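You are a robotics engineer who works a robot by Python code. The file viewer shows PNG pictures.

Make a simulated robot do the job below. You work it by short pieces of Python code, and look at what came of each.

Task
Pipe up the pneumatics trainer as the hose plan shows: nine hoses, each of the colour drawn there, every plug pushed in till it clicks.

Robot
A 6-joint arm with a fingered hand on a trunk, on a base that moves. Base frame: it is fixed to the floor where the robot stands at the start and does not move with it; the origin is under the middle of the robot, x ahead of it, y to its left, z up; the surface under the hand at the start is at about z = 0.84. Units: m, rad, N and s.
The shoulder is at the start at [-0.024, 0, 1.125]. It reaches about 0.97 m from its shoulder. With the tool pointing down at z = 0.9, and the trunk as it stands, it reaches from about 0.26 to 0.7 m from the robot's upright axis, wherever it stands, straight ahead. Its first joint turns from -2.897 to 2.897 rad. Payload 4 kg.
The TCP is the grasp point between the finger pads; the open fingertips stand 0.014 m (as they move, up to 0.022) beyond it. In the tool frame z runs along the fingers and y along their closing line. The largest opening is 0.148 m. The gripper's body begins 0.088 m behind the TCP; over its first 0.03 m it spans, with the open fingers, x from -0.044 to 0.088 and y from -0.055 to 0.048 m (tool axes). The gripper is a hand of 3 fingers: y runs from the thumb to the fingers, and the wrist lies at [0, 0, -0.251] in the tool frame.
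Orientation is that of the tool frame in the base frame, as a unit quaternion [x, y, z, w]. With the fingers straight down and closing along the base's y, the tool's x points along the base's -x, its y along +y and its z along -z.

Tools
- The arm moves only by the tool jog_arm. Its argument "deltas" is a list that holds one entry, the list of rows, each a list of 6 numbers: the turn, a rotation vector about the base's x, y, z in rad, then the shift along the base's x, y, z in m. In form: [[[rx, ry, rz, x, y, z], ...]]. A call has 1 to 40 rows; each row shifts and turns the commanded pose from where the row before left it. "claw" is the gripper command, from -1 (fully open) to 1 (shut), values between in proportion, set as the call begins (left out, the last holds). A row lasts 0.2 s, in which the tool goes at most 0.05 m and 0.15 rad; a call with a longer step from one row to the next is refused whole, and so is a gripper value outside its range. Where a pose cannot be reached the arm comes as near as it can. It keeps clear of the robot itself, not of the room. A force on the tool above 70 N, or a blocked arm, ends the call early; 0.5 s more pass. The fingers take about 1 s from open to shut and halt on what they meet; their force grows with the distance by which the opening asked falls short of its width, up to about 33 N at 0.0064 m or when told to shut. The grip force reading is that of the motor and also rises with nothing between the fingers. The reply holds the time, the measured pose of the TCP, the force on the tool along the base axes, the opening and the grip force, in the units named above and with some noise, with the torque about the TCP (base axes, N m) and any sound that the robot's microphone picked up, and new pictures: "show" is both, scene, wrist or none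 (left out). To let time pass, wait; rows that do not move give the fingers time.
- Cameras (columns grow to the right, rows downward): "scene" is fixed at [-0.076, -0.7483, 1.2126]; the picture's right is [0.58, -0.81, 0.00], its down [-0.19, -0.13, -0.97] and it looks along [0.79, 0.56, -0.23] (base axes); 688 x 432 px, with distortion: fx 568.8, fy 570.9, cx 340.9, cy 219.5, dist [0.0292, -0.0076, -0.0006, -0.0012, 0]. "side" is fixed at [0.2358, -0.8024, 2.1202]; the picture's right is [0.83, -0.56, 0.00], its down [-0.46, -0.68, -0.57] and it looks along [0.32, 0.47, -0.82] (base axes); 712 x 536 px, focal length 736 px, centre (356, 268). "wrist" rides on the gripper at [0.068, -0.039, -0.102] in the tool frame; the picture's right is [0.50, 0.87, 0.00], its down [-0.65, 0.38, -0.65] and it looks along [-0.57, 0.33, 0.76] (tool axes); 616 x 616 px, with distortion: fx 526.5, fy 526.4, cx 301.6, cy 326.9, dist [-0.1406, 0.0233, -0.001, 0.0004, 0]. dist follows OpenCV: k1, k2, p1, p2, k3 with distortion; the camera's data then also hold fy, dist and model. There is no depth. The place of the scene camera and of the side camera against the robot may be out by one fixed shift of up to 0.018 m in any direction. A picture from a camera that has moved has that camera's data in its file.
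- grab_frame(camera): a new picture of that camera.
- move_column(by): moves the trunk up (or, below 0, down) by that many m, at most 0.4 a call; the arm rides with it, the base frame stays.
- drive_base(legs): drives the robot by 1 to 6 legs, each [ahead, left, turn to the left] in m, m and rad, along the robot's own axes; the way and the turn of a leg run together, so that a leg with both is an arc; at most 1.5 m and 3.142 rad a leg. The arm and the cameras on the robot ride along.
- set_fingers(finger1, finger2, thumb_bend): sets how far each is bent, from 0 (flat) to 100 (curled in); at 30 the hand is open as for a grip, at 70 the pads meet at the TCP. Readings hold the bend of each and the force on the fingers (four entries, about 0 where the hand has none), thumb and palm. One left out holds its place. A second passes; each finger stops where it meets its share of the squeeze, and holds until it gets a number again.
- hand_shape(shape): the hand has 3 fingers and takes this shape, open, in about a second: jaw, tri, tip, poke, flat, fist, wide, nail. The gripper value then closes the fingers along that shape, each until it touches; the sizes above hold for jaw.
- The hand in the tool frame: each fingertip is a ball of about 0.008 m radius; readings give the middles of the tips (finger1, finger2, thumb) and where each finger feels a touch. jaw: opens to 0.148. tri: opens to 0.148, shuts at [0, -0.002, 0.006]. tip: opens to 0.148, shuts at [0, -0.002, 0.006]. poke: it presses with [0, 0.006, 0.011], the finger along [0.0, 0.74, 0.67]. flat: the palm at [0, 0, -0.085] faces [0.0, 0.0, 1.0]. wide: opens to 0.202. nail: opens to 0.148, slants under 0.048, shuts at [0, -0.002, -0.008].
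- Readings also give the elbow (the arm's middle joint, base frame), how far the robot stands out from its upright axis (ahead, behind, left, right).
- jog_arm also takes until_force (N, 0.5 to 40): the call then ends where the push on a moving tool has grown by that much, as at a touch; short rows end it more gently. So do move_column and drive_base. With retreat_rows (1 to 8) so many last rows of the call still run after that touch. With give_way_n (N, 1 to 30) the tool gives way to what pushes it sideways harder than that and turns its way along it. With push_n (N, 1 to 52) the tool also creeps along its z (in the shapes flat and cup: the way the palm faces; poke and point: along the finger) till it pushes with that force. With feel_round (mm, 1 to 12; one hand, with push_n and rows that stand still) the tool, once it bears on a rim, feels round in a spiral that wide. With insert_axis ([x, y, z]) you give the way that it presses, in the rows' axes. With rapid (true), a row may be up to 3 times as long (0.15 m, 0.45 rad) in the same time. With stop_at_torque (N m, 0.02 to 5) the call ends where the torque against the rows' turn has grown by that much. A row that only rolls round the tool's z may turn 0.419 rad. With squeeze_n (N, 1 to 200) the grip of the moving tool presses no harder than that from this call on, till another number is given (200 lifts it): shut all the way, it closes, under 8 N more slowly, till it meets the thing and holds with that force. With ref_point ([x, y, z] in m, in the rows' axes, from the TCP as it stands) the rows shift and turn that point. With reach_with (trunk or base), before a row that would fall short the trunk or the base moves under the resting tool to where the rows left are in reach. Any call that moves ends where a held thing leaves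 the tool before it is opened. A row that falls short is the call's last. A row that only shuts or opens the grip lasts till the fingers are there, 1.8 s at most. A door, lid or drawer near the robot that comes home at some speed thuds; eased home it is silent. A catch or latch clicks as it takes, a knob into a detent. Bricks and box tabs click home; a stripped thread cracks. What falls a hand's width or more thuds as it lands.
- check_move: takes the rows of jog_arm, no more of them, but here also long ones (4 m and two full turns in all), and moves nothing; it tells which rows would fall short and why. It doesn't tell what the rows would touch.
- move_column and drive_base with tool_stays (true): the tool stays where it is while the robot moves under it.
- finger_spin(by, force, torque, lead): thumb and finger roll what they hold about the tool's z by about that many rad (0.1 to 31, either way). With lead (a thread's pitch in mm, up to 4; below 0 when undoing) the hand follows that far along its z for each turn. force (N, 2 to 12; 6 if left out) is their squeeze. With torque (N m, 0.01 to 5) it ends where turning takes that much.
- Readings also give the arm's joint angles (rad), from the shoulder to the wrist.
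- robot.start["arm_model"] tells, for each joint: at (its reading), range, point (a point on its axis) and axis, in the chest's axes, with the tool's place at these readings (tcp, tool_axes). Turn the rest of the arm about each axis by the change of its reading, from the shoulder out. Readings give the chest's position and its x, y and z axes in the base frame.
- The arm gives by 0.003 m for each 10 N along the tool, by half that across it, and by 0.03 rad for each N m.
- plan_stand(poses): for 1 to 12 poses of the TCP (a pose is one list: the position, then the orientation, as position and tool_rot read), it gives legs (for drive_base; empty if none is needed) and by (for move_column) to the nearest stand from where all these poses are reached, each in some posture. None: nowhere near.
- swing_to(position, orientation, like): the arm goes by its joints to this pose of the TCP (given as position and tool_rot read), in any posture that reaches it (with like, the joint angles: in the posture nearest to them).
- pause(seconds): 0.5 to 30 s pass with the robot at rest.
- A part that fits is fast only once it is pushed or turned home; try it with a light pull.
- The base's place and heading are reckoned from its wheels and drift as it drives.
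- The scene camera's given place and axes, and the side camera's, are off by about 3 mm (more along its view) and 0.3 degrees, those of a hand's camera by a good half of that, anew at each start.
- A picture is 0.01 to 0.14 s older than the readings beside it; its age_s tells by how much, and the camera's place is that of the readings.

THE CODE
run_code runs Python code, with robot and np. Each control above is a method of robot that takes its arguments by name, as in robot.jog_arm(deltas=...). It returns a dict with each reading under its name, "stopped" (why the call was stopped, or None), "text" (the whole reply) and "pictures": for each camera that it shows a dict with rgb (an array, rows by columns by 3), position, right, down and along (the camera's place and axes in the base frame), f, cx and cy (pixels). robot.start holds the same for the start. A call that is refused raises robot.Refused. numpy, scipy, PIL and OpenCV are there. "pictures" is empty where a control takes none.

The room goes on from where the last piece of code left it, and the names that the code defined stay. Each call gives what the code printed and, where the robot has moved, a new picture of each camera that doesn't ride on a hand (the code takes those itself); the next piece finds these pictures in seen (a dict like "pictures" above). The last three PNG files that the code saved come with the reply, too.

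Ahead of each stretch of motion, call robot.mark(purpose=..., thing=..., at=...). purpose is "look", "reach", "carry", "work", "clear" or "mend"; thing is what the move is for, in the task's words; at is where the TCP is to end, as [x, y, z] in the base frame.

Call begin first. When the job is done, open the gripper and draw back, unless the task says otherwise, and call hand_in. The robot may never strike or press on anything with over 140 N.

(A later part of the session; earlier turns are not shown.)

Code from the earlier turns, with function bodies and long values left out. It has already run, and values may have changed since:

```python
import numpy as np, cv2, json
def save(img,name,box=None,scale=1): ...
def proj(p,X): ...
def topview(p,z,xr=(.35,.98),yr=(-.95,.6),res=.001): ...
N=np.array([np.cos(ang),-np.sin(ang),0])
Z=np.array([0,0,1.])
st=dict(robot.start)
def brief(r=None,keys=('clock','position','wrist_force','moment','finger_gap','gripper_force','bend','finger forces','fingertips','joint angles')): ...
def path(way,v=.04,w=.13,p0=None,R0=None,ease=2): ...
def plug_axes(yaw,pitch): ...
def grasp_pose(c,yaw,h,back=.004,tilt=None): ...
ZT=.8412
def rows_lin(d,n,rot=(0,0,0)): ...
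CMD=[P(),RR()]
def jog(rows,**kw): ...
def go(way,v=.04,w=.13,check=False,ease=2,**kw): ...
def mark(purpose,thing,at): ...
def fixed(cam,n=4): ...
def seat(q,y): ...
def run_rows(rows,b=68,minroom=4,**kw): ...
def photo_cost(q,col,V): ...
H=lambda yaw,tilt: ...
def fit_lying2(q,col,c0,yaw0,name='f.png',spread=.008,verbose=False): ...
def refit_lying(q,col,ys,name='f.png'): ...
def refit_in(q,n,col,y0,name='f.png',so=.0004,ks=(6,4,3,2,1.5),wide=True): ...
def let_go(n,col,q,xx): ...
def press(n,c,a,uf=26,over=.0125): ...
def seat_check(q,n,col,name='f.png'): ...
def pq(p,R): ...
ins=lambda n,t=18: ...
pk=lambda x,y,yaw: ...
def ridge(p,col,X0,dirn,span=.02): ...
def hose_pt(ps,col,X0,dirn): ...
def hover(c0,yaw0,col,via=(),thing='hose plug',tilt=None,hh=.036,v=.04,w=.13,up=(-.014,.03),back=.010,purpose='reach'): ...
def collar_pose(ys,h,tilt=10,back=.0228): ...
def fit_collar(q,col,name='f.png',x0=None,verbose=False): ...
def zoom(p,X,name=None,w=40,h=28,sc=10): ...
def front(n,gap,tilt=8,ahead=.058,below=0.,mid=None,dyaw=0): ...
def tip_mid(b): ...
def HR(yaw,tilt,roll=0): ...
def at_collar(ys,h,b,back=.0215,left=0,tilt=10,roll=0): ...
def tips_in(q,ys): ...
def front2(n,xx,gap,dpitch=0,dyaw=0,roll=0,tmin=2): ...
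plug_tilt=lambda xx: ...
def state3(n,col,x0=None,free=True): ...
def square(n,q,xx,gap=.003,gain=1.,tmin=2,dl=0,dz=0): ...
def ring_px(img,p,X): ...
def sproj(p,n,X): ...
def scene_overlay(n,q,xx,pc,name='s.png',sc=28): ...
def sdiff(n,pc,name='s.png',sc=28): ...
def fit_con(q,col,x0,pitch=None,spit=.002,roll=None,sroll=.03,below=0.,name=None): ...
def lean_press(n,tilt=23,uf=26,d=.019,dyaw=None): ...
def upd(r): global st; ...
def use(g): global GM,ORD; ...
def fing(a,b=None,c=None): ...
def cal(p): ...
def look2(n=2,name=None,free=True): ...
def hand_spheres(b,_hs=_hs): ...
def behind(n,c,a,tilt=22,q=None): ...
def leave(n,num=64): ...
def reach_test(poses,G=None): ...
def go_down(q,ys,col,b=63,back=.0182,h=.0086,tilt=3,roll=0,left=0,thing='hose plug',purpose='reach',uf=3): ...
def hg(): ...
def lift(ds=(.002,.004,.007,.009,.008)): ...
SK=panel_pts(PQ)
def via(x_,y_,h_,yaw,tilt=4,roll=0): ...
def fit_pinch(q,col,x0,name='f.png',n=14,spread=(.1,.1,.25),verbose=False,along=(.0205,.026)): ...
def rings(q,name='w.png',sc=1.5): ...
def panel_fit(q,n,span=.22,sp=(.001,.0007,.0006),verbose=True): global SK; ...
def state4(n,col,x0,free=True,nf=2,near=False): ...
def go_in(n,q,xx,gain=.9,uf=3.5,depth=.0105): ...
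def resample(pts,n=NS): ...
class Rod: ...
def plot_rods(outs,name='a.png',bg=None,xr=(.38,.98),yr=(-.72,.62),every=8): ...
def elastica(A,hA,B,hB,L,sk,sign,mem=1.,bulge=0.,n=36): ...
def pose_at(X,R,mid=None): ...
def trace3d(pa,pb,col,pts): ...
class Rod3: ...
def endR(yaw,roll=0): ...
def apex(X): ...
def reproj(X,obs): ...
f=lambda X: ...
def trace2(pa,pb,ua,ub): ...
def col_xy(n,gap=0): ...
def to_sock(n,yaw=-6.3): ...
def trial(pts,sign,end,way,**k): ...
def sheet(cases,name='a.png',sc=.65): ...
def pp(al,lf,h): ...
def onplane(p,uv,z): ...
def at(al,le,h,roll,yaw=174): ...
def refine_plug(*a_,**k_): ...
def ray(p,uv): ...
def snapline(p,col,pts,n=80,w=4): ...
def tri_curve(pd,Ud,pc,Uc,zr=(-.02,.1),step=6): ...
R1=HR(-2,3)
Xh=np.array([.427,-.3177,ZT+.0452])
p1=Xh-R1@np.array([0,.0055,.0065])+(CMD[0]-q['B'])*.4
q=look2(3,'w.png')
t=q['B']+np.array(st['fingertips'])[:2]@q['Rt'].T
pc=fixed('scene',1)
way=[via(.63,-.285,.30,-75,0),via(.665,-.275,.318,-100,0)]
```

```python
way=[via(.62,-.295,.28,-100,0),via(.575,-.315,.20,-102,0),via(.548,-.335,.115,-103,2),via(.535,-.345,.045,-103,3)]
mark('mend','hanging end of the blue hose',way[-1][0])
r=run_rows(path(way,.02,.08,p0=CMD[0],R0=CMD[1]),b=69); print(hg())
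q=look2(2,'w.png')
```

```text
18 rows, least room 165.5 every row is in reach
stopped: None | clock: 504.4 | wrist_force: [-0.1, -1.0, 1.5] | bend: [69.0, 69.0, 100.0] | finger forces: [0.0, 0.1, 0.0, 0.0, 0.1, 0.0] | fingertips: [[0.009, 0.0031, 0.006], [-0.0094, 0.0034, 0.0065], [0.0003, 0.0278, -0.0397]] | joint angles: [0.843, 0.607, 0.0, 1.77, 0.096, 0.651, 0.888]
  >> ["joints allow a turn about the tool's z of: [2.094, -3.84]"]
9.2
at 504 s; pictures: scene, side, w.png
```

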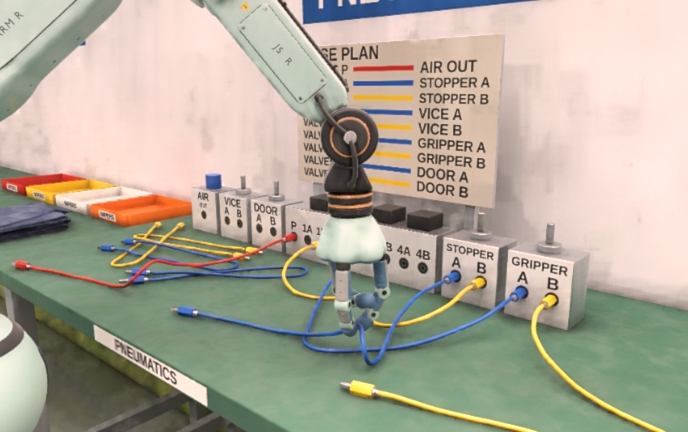

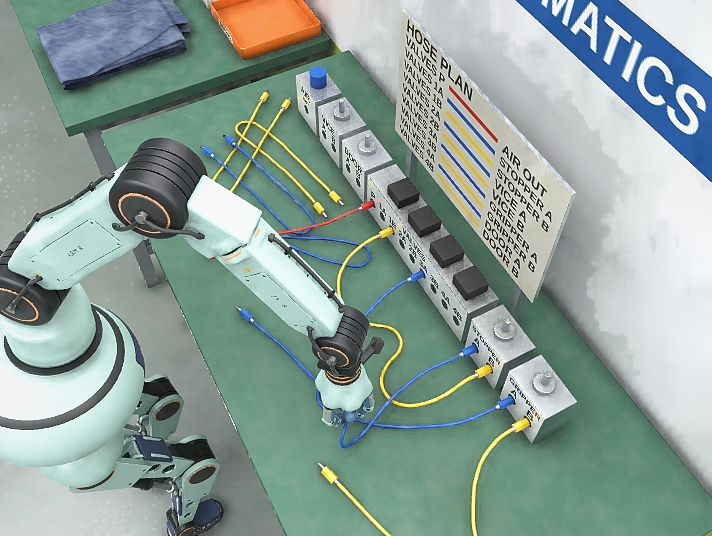

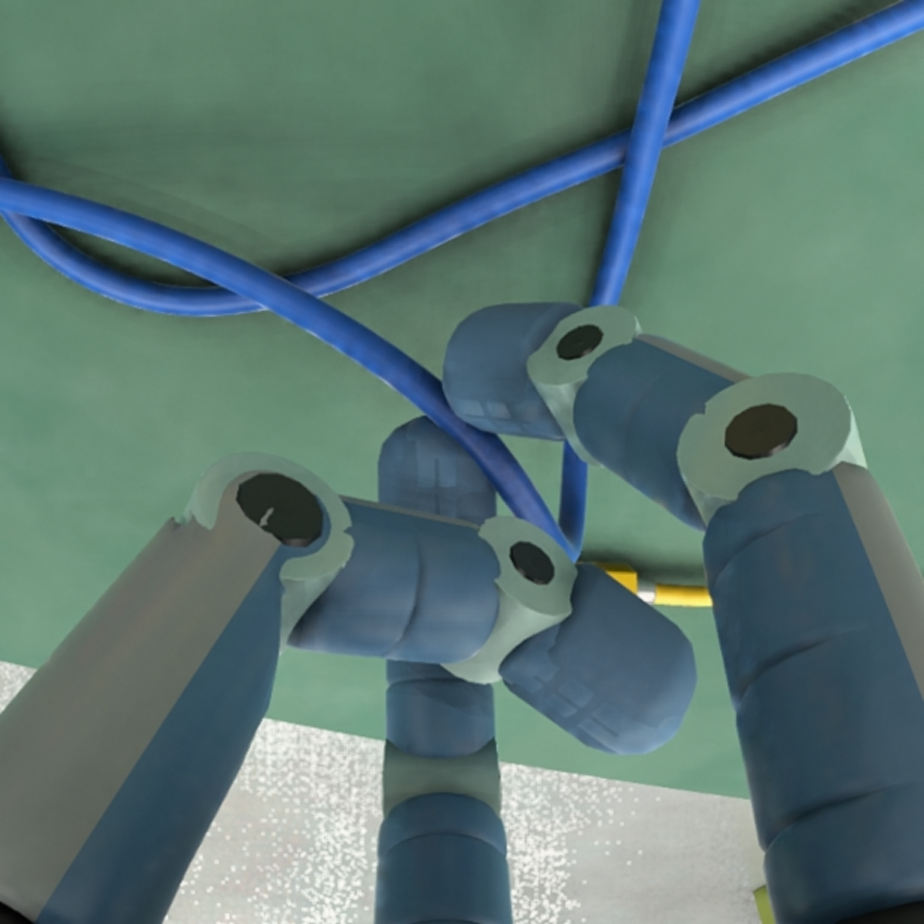

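```python
go([via(.535,-.343,.028,-103,3)],v=.01,ease=1,until_force=3); mark('clear','blue hose',CMD[0]+Z*.04)
fing(63); brief(keys=('clock','bend','fingertips'))
q=look2(2,'w.png'); pd=fixed('side',4); pc=fixed('scene',4)
save(topview(pd,ZT+.007,xr=(.35,.98),yr=(-.6,.6)),'s.png')
```

```text
stopped: None | clock: 506.9 | bend: [63.0, 63.0, 100.0] | fingertips: [[0.0177, 0.0106, 0.006], [-0.0188, 0.0103, 0.0057], [0.0003, 0.0278, -0.0397]]
  >> ['mean force: [-0.45, 0.15, 0.25]']
at 507 s; pictures: scene, side, w.png, s.png
```

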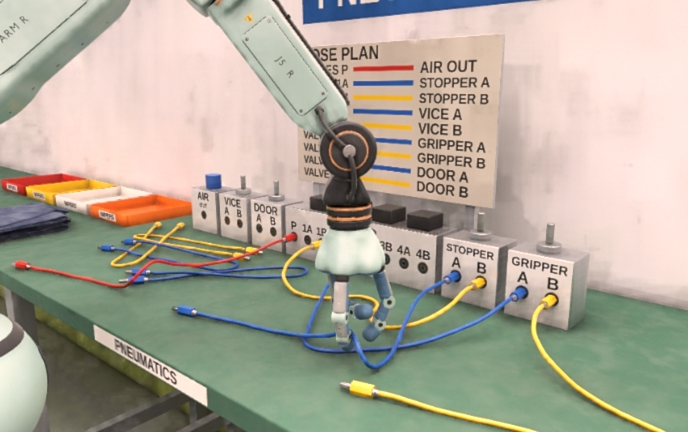

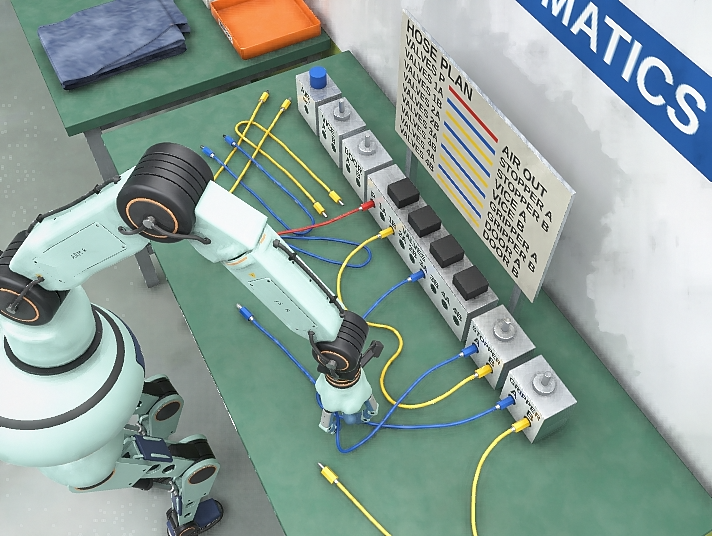

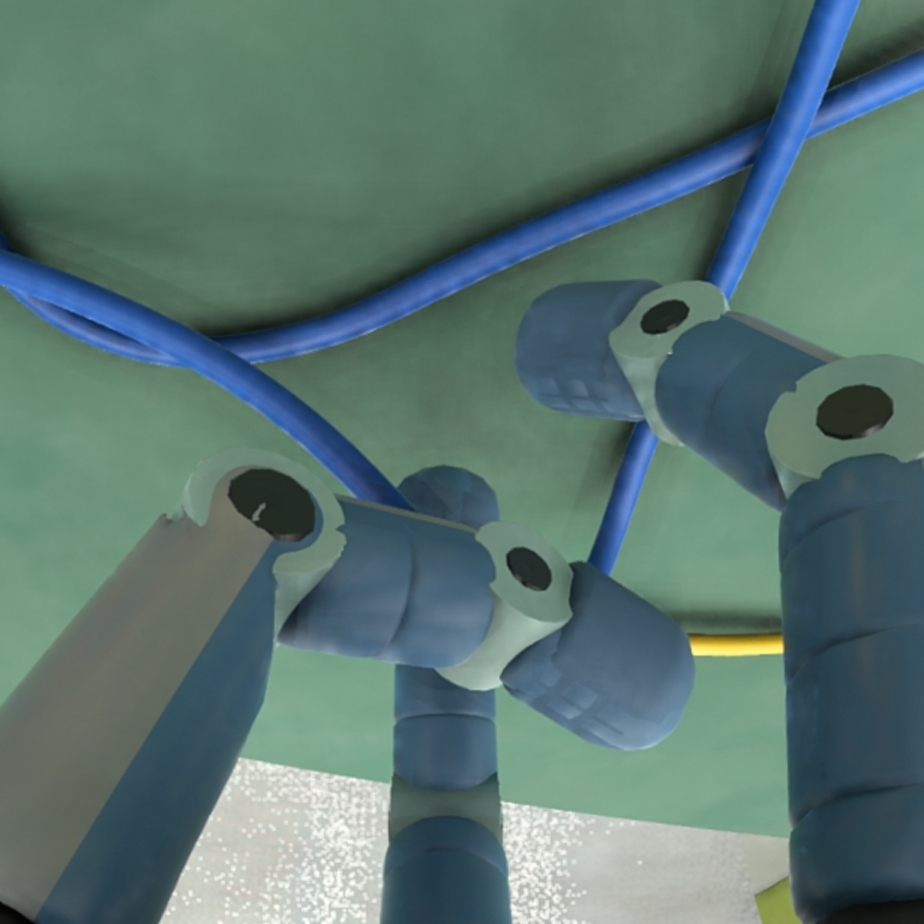

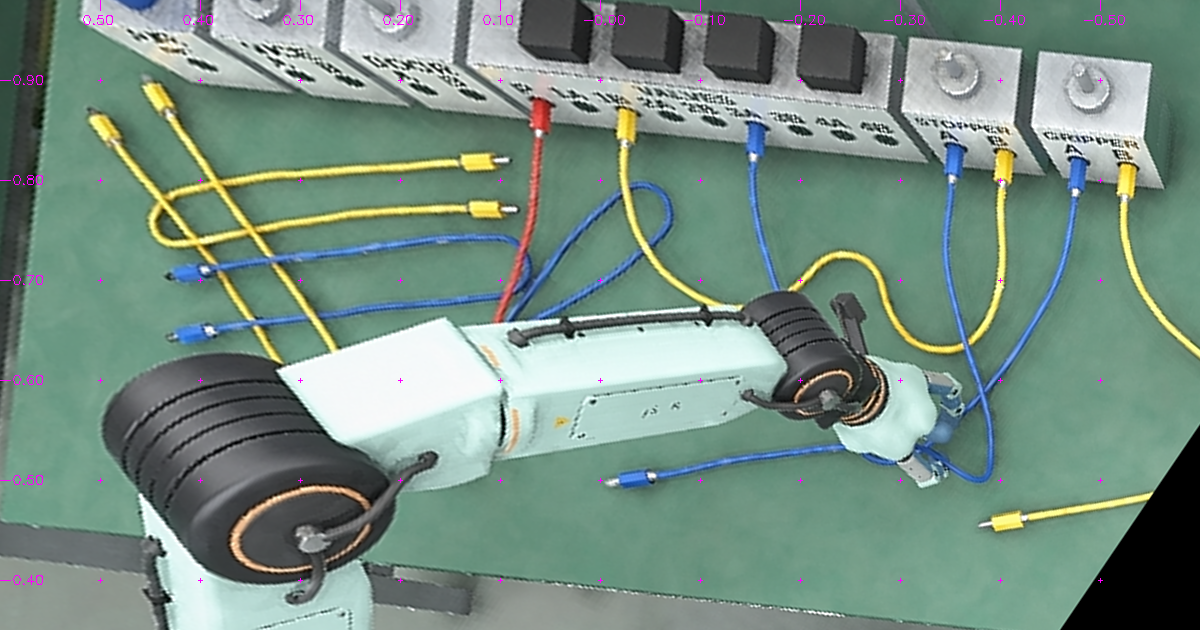

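```python
c0=np.array([.501,-.035,ZT+.0072]); yaw0=np.radians(99)
g,Rg=grasp_pose(c0,yaw0,c0[2]+.028,back=.014,tilt=np.radians(4))
way=[(CMD[0]+np.array([-.008,0,.03]),CMD[1]),via(.52,-.30,.085,-70),via(.515,-.2,.09,0),via(.508,-.09,.07,70),(g,Rg)]
mark('reach','blue hose plug',g)
run_rows(path(way,.04,.145,p0=CMD[0],R0=CMD[1]),b=63)
q=look2(3,'w.png'); y=fit_lying2(q,'B',c0,yaw0); ys=seat(q,y)
```

```text
28 rows, least room 189.6 every row is in reach
stopped: None | clock: 513.0 | wrist_force: [0.7, 0.1, 0.1] | bend: [63.0, 63.0, 99.0] | finger forces: [0.0, 0.1, 0.0, 0.0, 0.0, 0.0] | fingertips: [[0.0177, 0.0106, 0.006], [-0.0188, 0.0103, 0.0057], [0.0003, 0.0278, -0.0397]] | joint angles: [0.384, 0.321, 0.0, 2.379, 0.302, 0.37, -2.396]
  >> ["joints allow a turn about the tool's z of: [5.411, -0.524]"]
plug [ 0.4996 -0.0273  0.8484] height 7.2 yaw,pitch,roll [112.3  16.9 -27.5] fit 0.08 50 cost 6013
   seated [ 0.4977 -0.0302  0.8529] axis height 11.7
at 513 s; pictures: scene, side, w.png, f.png
```

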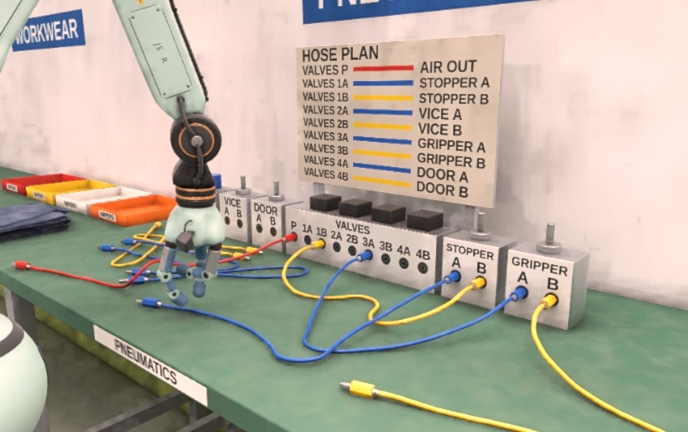

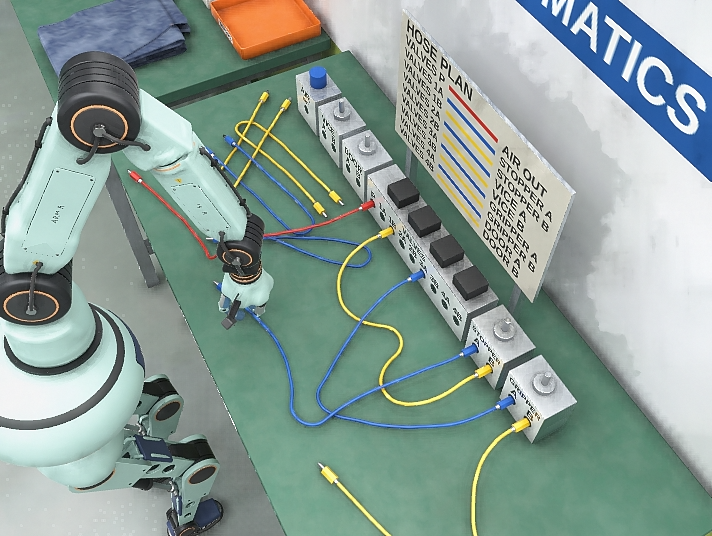

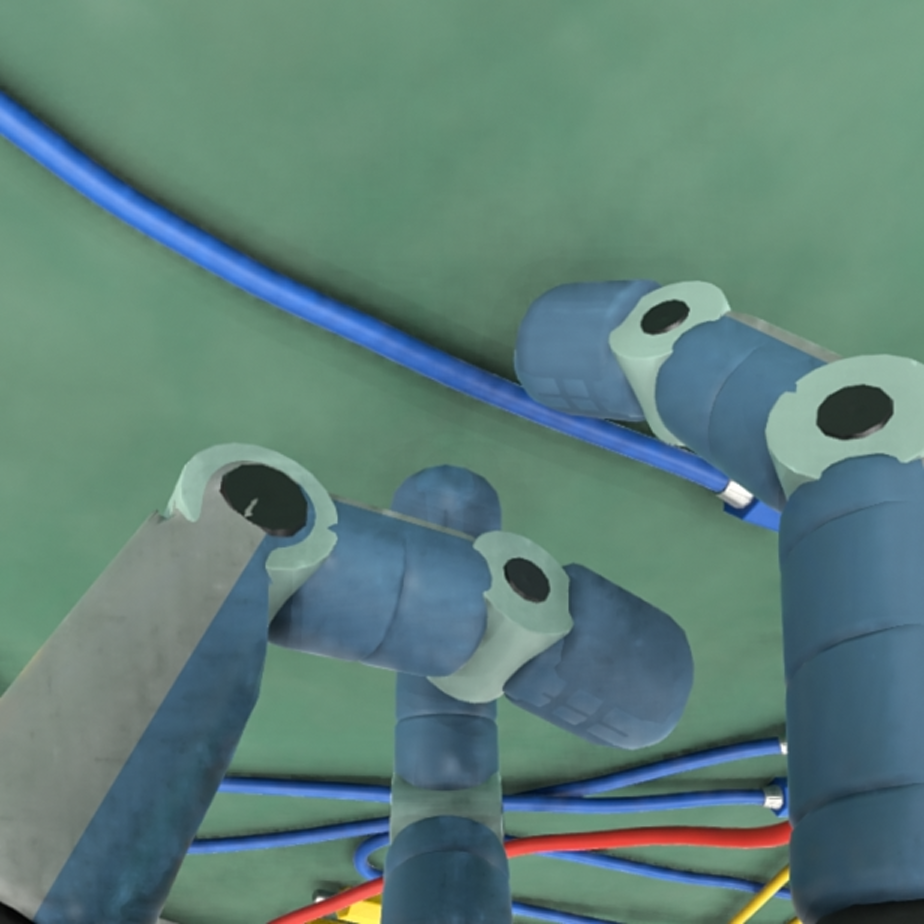

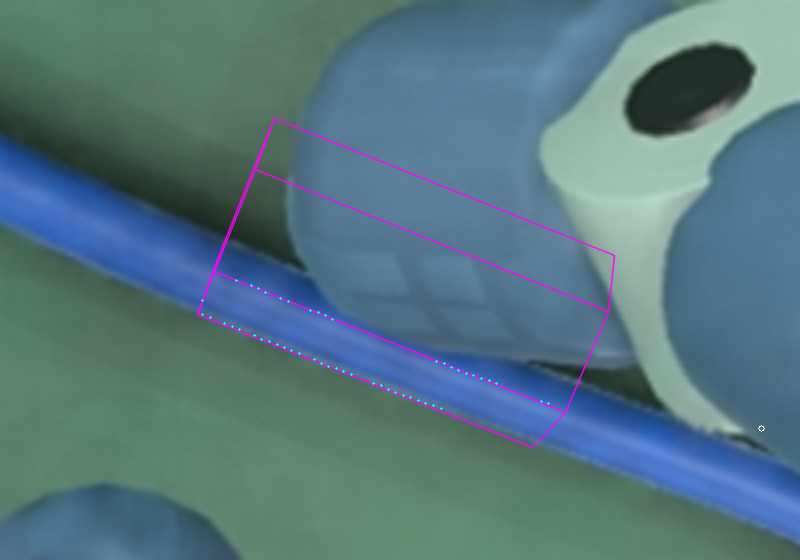

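```python
pc=fixed('scene',4)
colr=onplane(q,np.array([737,494])/1.5,ZT+.007); h1=onplane(q,np.array([620,441])/1.5,ZT+.006); print(colr,h1)
d_=colr-h1; yaw0=np.arctan2(d_[1],d_[0]); c0=colr+plug_axes(yaw0,0)[0]*.017; c0[2]=ZT+.0072; print(c0,np.degrees(yaw0),proj(pc,c0))
g,Rg=grasp_pose(c0,yaw0,c0[2]+.022,back=.016,tilt=np.radians(3)); mark('reach','blue hose plug',g)
run_rows(path([(g,Rg)],.025,.1,p0=CMD[0],R0=CMD[1],ease=1),b=63)
q=look2(3,'w.png'); y=fit_lying2(q,'B',c0,yaw0); ys=seat(q,y)
```

```text
[0.495  0.0289 0.8482] [ 0.5016 -0.0057  0.8472]
[0.4918 0.0456 0.8484] 100.80198386918539 [[149.424  302.1436]]
5 rows, least room 297.0 every row is in reach
stopped: None | clock: 514.4 | wrist_force: [-0.1, 0.8, 0.8] | bend: [63.0, 63.0, 99.0] | finger forces: [0.0, 0.0, 0.0, 0.0, 0.1, 0.1] | fingertips: [[0.0177, 0.0106, 0.006], [-0.0188, 0.0103, 0.0057], [0.0003, 0.0278, -0.0397]] | joint angles: [0.141, 0.29, 0.0, 2.47, 0.258, 0.278, -2.147]
  >> ["joints allow a turn about the tool's z of: [5.061, -0.873]"]
plug [0.4897 0.043  0.8469] height 5.7 yaw,pitch,roll [103.1  -2.4   2.7] fit 0.09 43 cost 481
   seated [0.4889 0.0419 0.8489] axis height 7.7
at 514 s; pictures: scene, side, w.png, f.png
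```

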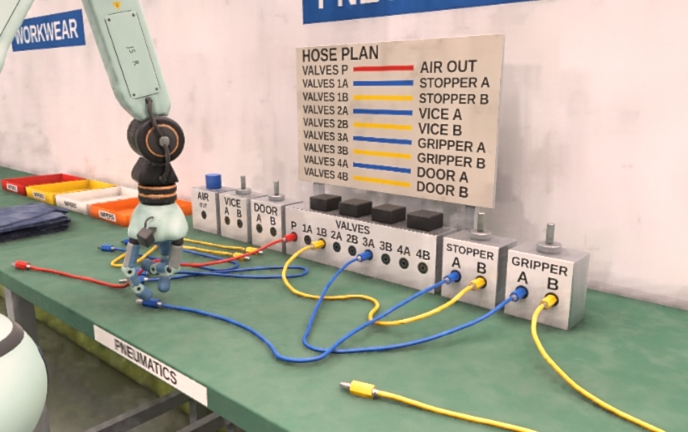

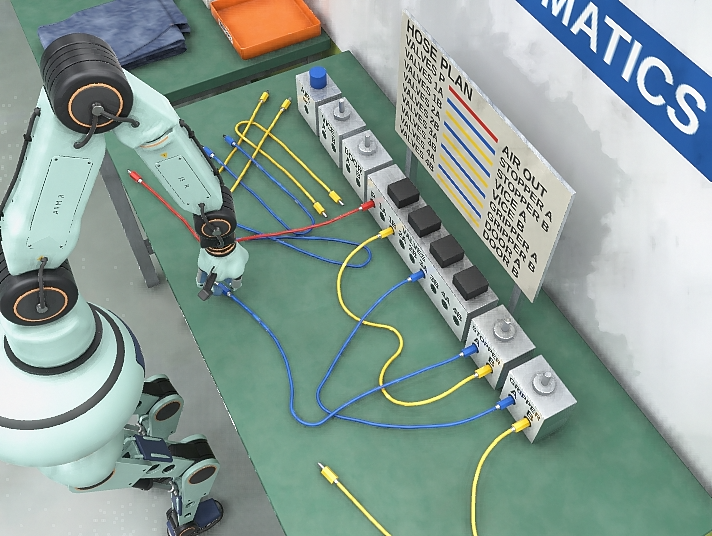

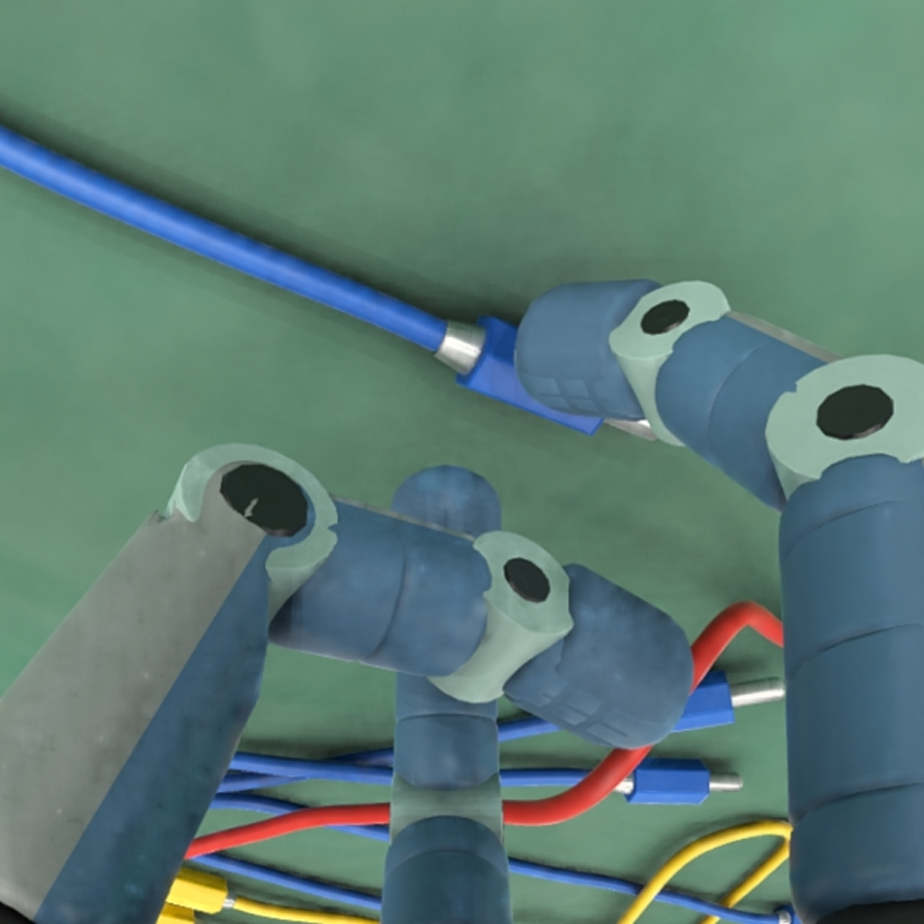

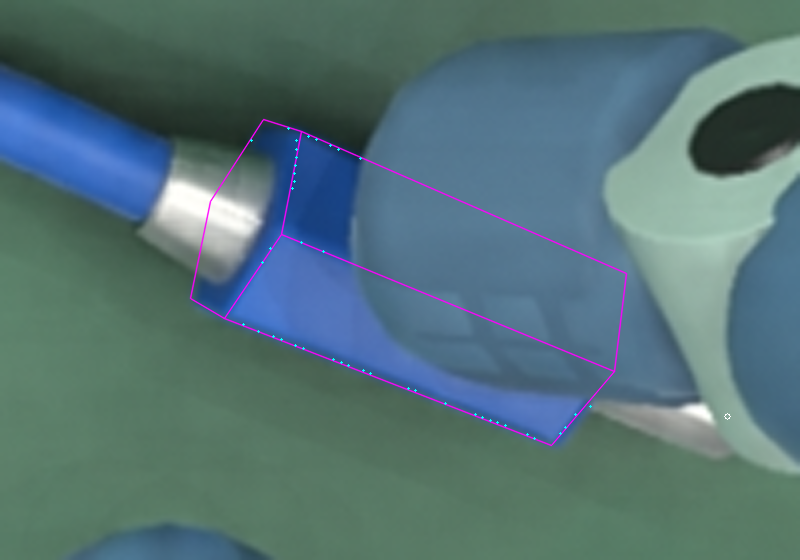

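```python
q,y2,r_=go_down(q,ys,'B',h=.0090,thing='blue hose plug')
```

```text
stopped: None | clock: 515.9 | wrist_force: [-0.1, -0.6, -0.4] | finger forces: [0.1, 0.0, 0.0, 0.0, 0.2, 0.0] | bend: [63.0, 63.0, 100.0]
  >> ["joints allow a turn about the tool's z of: [5.236, -0.698]"]
   refit [488.1  41.6 848.9] free z off -2.7 [106.3   2.5   3.1] fit 0.08 107
   tips (along,left,height) [[-16.8, 18.7, 9.2], [-18.9, -17.7, 9.3]]
at 516 s; pictures: scene, side, w.png, f.png
```

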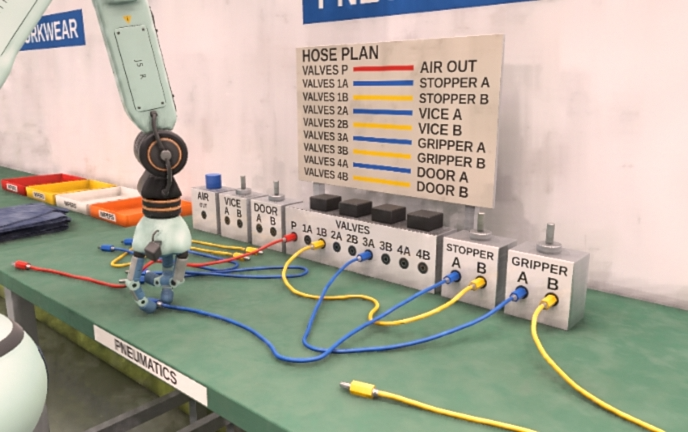

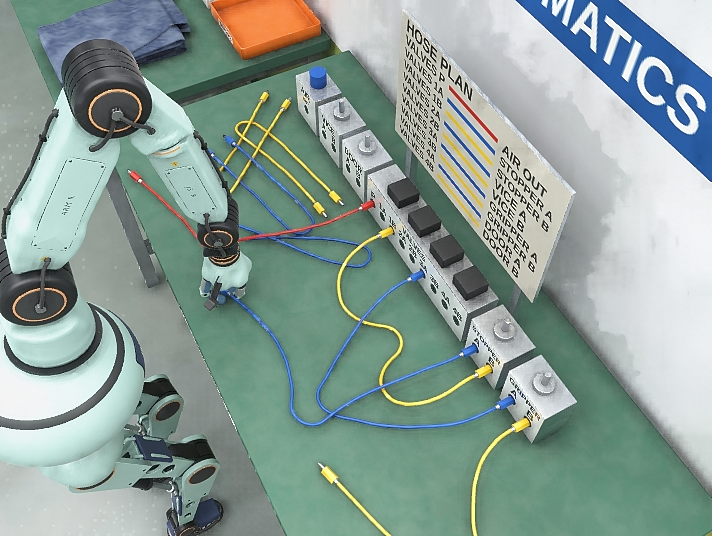

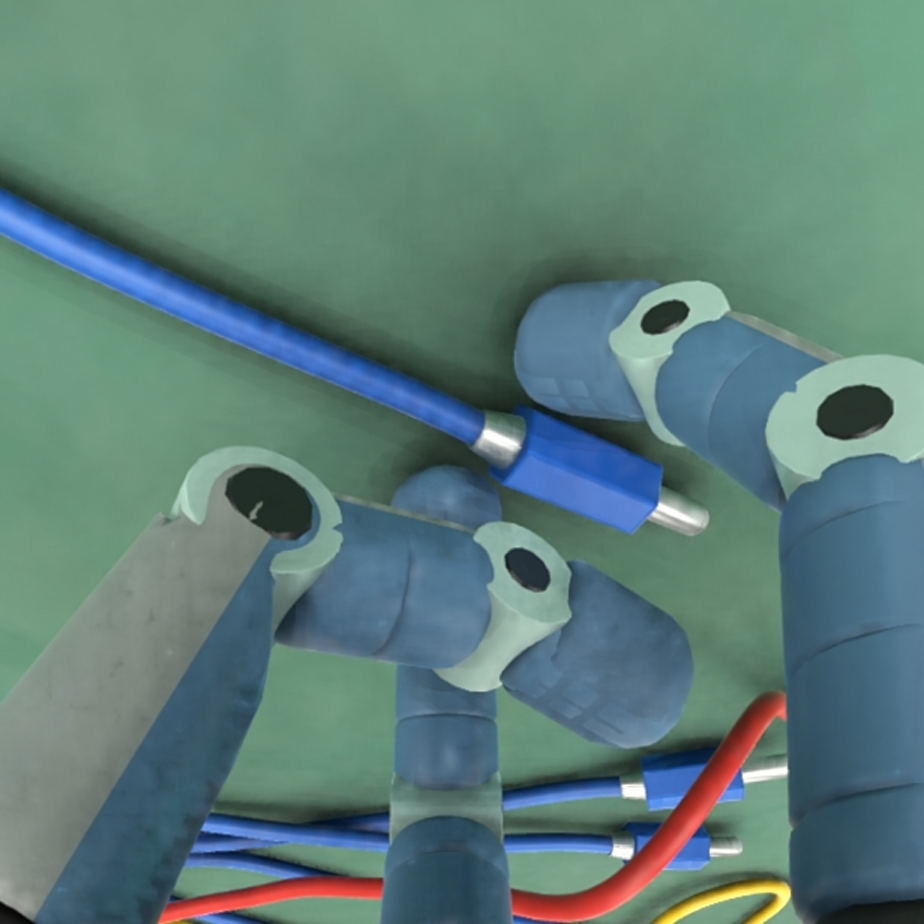

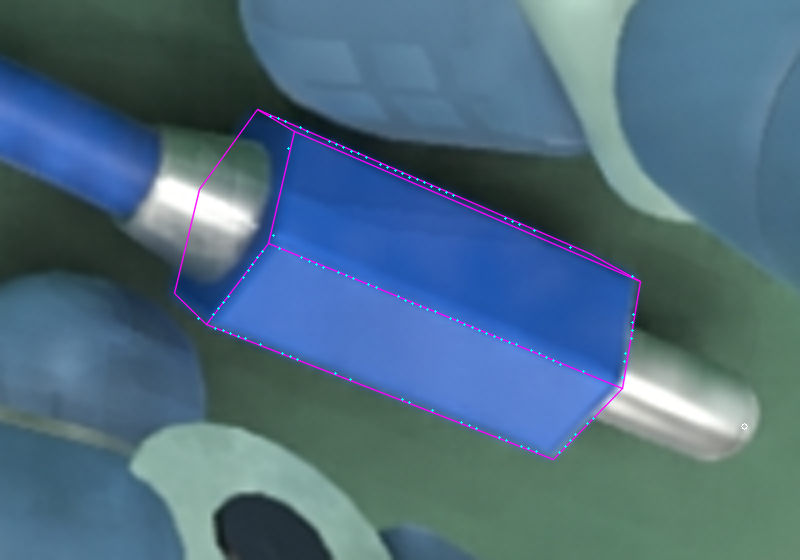

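```python
a,b_,_=plug_axes(y2[3],0)
jog(rows_lin(a*.0005-Z*.002-b_*.0012,2),until_force=2); brief(keys=('wrist_force','finger forces'))
fing(72); brief(keys=('clock','wrist_force','bend','fingertips','finger forces')); print(hg())
q=look2(2,'w.png',free=False); y3=refit_lying(q,'B',y2); r_=tips_in(q,y3)
```

```text
stopped: stopped in row 2: the force on the tool changed by as much as was asked; the commanded pose now lies on the row's line, as far along as the tool got | wrist_force: [-0.2, 0.6, 0.5] | finger forces: [0.0, 0.5, 0.0, 0.0, 0.0, 0.1]
  >> ['touch: [-, [-0.0199, 0.0047, 0.0151], -]', "joints allow a turn about the tool's z of: [5.236, -0.698]", "stopped in row 2: the force on the tool changed by as much as was asked; the commanded pose now lies on the row's line, as far along as the tool got"]
stopped: None | clock: 518.1 | wrist_force: [0.6, 1.0, 1.8] | bend: [70.0, 68.0, 100.0] | fingertips: [[0.0081, 0.0032, 0.0059], [-0.0096, 0.0038, 0.0064], [0.0003, 0.0278, -0.0397]] | finger forces: [0.1, 3.5, 0.0, 0.1, 0.0, 0.1]
  >> ['mean force: [0.12, 0.53, 2.7]', 'touch: [-, [-0.0105, 0.0005, 0.0149], -]']
8.9
   refit [489.3  39.2 848.9] free z off -0.2 [104.7   1.    0.6] fit 0.04 48
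   tips (along,left,height) [[-22.2, 6.8, 8.5], [-21.9, -10.9, 8.1]]
at 518 s; pictures: scene, side, w.png, f.png
```

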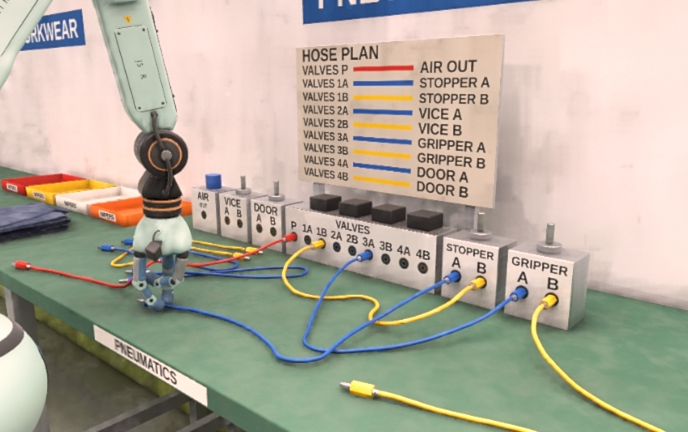

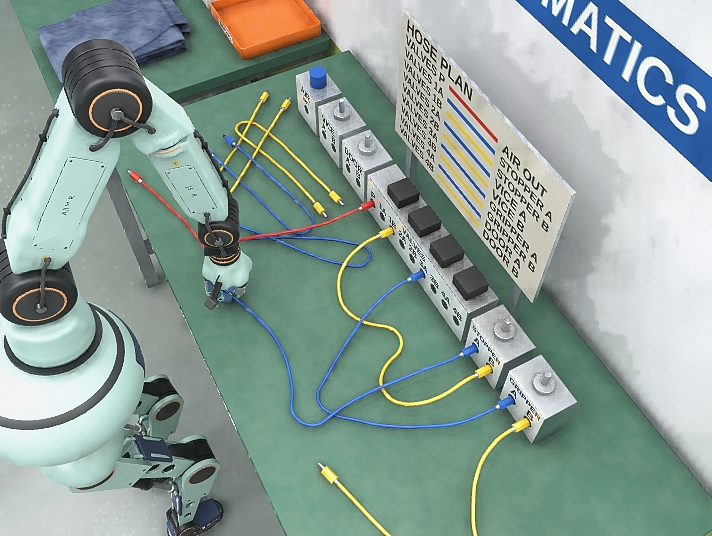

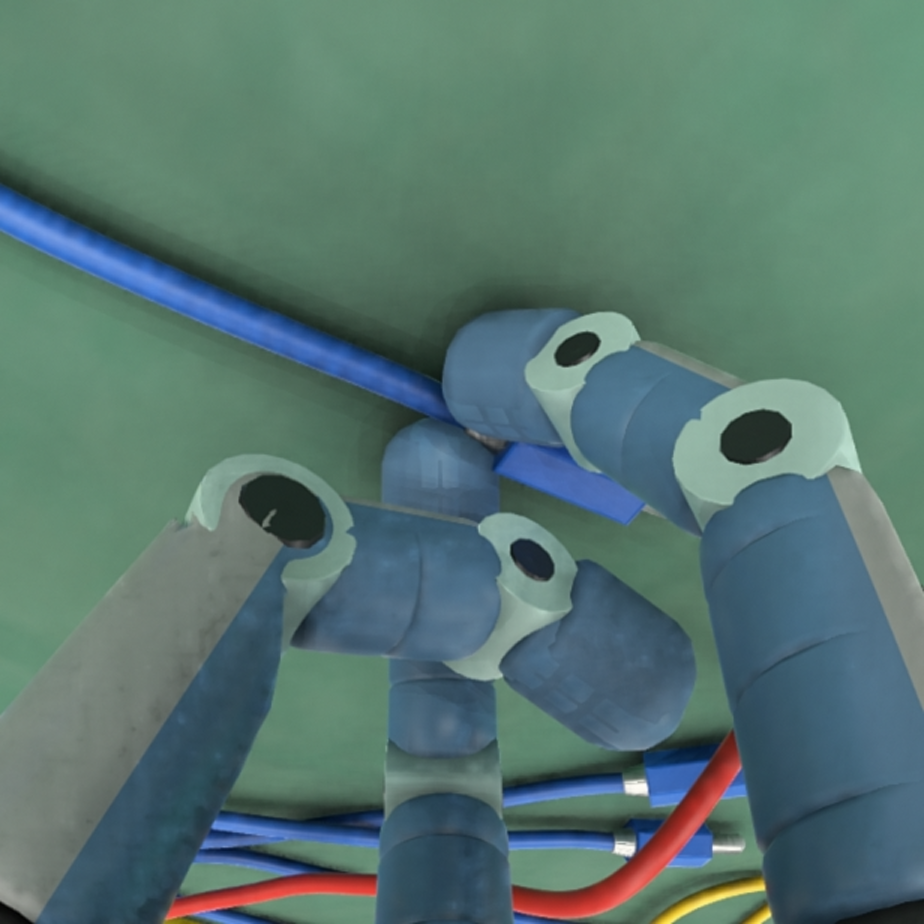

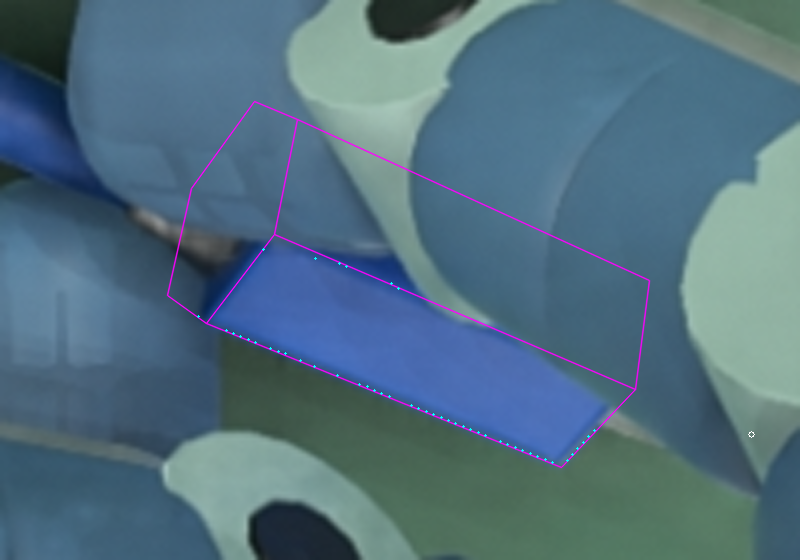

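```python
n='1A'; CUR=n; mark('carry','blue hose plug to VALVES 1A',SK[n]-N*.065)
lift((.001,.002,.004,.007,.009,.008))
q=look2(3,'w.png'); xx=fit_collar(q,'B')
```

```text
stopped: None | clock: 519.7 | position: [0.4953, 0.016, 0.884] | wrist_force: [-0.6, 0.5, 0.0] | bend: [70.0, 68.0, 100.0] | finger forces: [0.1, 0.2, 0.1, 0.0, 0.1, 0.1] | fingertips: [[0.0081, 0.0032, 0.0059], [-0.0103, 0.004, 0.0067], [0.0003, 0.0278, -0.0397]]
  >> ["joints allow a turn about the tool's z of: [5.236, -0.873]"]
half gap 9.2
at collar: centre [-0.8 26.5  9.4] along,side,below [22.7 -0.4  4.1] yaw,pitch,roll [-1.7 -2.5  6.1] fit 0.05 56 sd [0.8 0.7 1.1 0.7 1.  1. ]
at 520 s; pictures: scene, side, w.png, f.png
```

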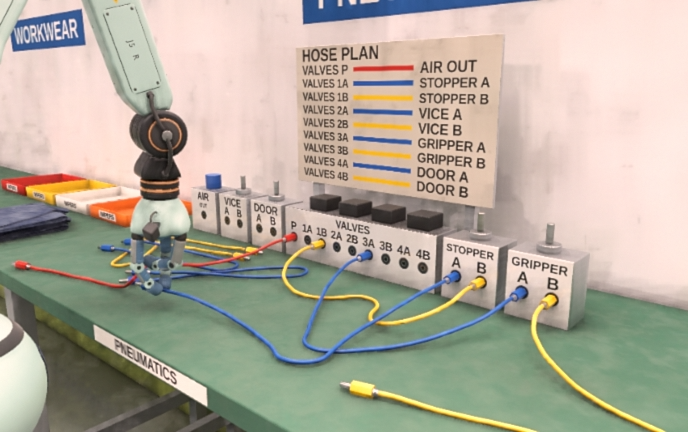

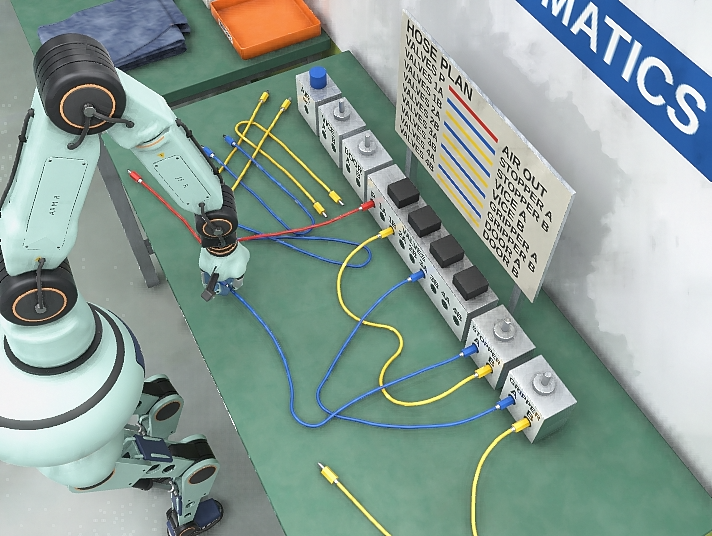

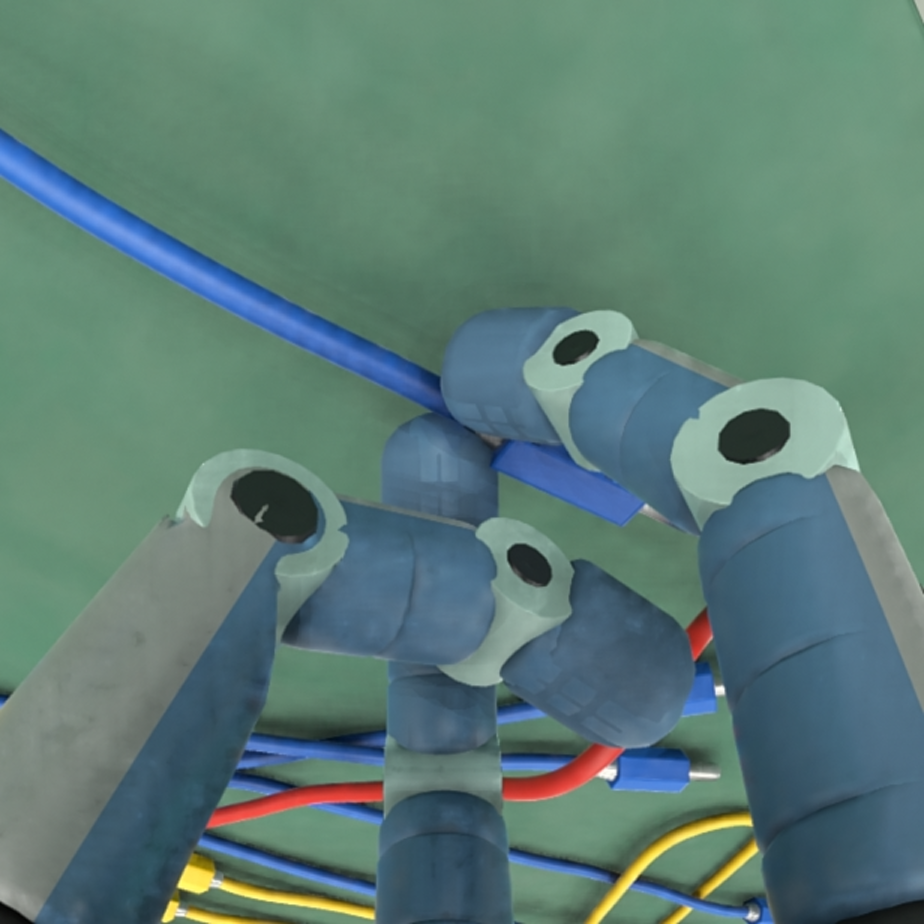

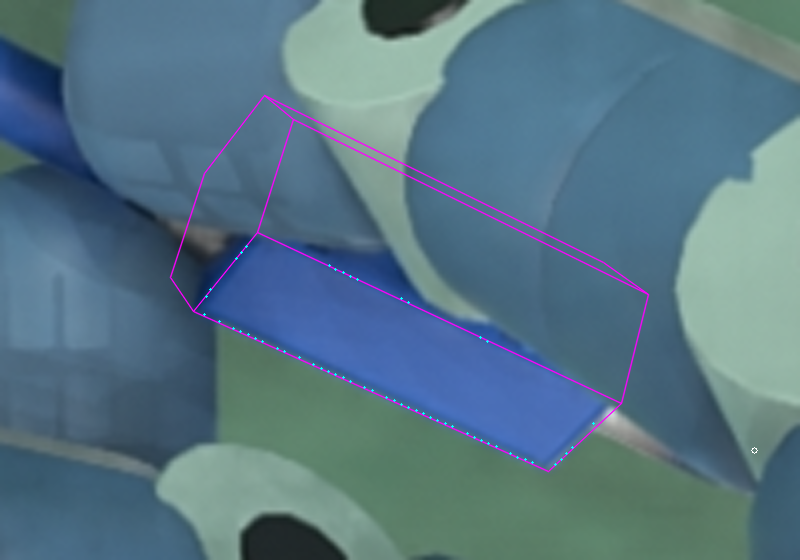

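```python
col='B'; pf,Rf=front2(n,xx,.014)
way=[via(.55,.0,.052,70,3),via(.64,-.003,.062,25,3),via(.73,.002,.058,0,3),(pf,Rf)]
mark('carry','blue hose plug to VALVES 1A',pf)
r=run_rows(path(way,.026,.11,p0=CMD[0],R0=CMD[1]),b=69)
q,xx=state4(n,col,xx)
```

```text
21 rows, least room 38.0 every row is in reach
stopped: None | clock: 524.4 | wrist_force: [0.2, 0.6, 1.4] | bend: [72.0, 69.0, 100.0] | finger forces: [0.1, 0.1, 0.0, 0.0, 0.1, 0.1] | fingertips: [[0.0052, 0.0025, 0.0044], [-0.0077, 0.0042, 0.0071], [0.0003, 0.0278, -0.0397]] | joint angles: [0.089, 0.714, 0.0, 1.457, 0.014, 0.81, 0.021]
  >> ["joints allow a turn about the tool's z of: [2.967, -2.967]"]
   ring arcs {'P': 19, '2A': 51, '3A': 10} shift [-2.3 -0.2 -0.1]
no plug in hand
at 524 s; pictures: scene, side, f.png, w.png
```

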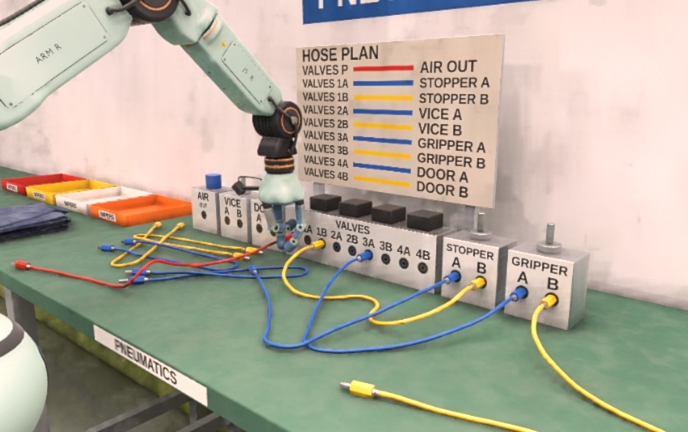

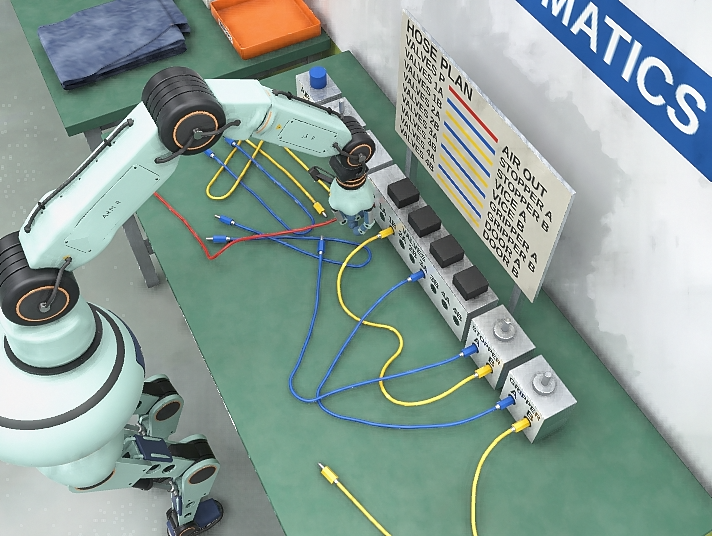

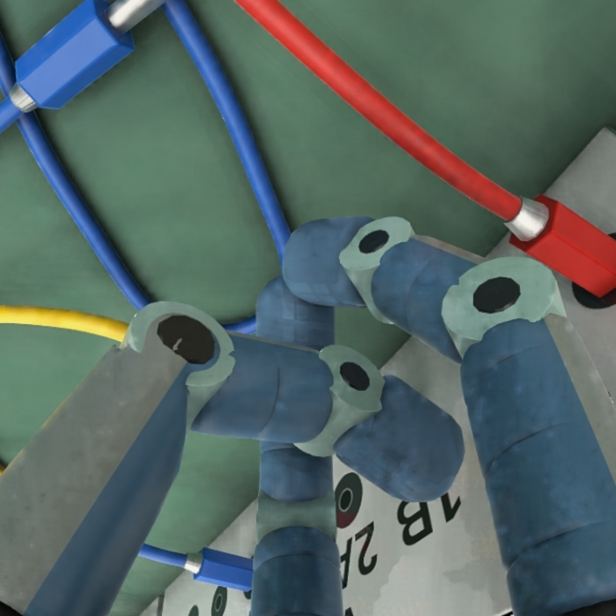

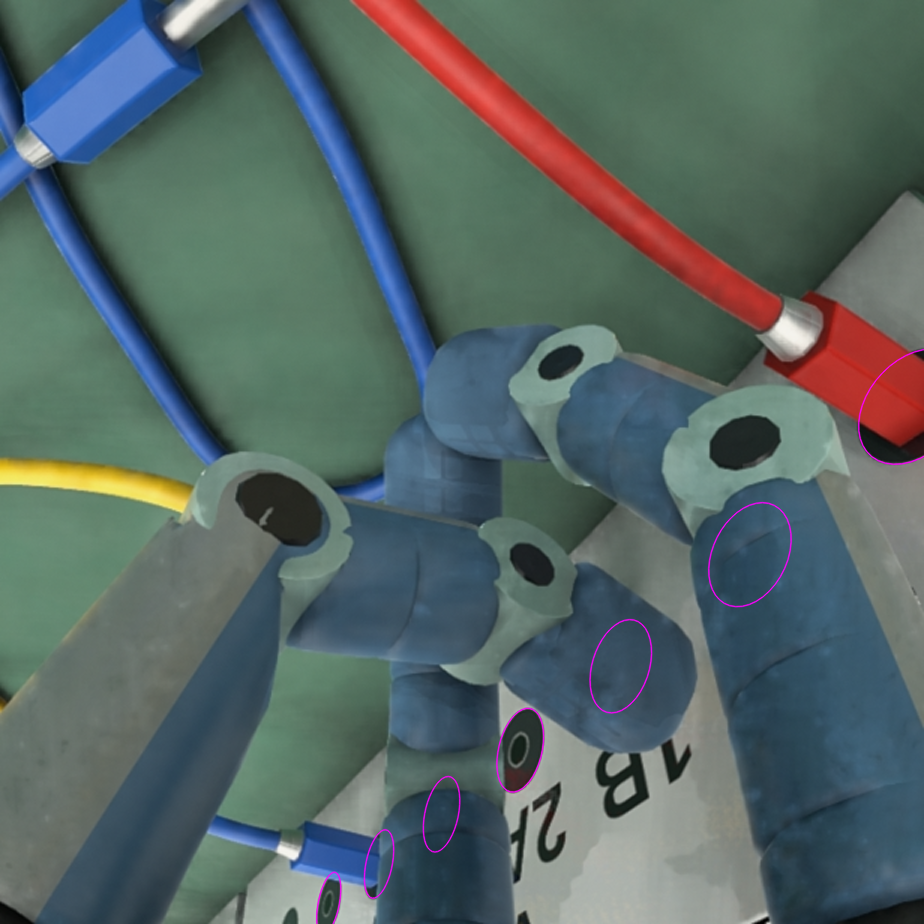

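```python
brief(keys=('clock','position','bend','fingertips'))
q=look2(3,'w.png'); pc=fixed('scene',5); pd=fixed('side',5)
colr=onplane(q,np.array([35,148])/1.5,ZT+.010); nose=onplane(q,np.array([215,8])/1.5,ZT+.010); d_=nose-colr; yaw0=np.arctan2(d_[1],d_[0]); c0=colr+plug_axes(yaw0,0)[0]*.017; print(c0,np.degrees(yaw0))
y=fit_lying2(q,'B',c0,yaw0,spread=.004)
save(topview(pd,ZT+.007,xr=(.5,.9),yr=(-.25,.3),res=.0005),'s.png')
```

```text
stopped: None | clock: 524.4 | position: [0.783, 0.0018, 0.8903] | bend: [72.0, 69.0, 100.0] | fingertips: [[0.0052, 0.0025, 0.0044], [-0.0077, 0.0042, 0.0071], [0.0003, 0.0278, -0.0397]]
  >> ["joints allow a turn about the tool's z of: [2.967, -2.967]"]
[0.7142 0.0184 0.8512] 53.3670824986992
plug [0.7155 0.0213 0.8521] height 10.9 yaw,pitch,roll [54.6  2.4  7. ] fit 0.07 151 cost 6723
at 524 s; pictures: w.png, f.png, s.png
```

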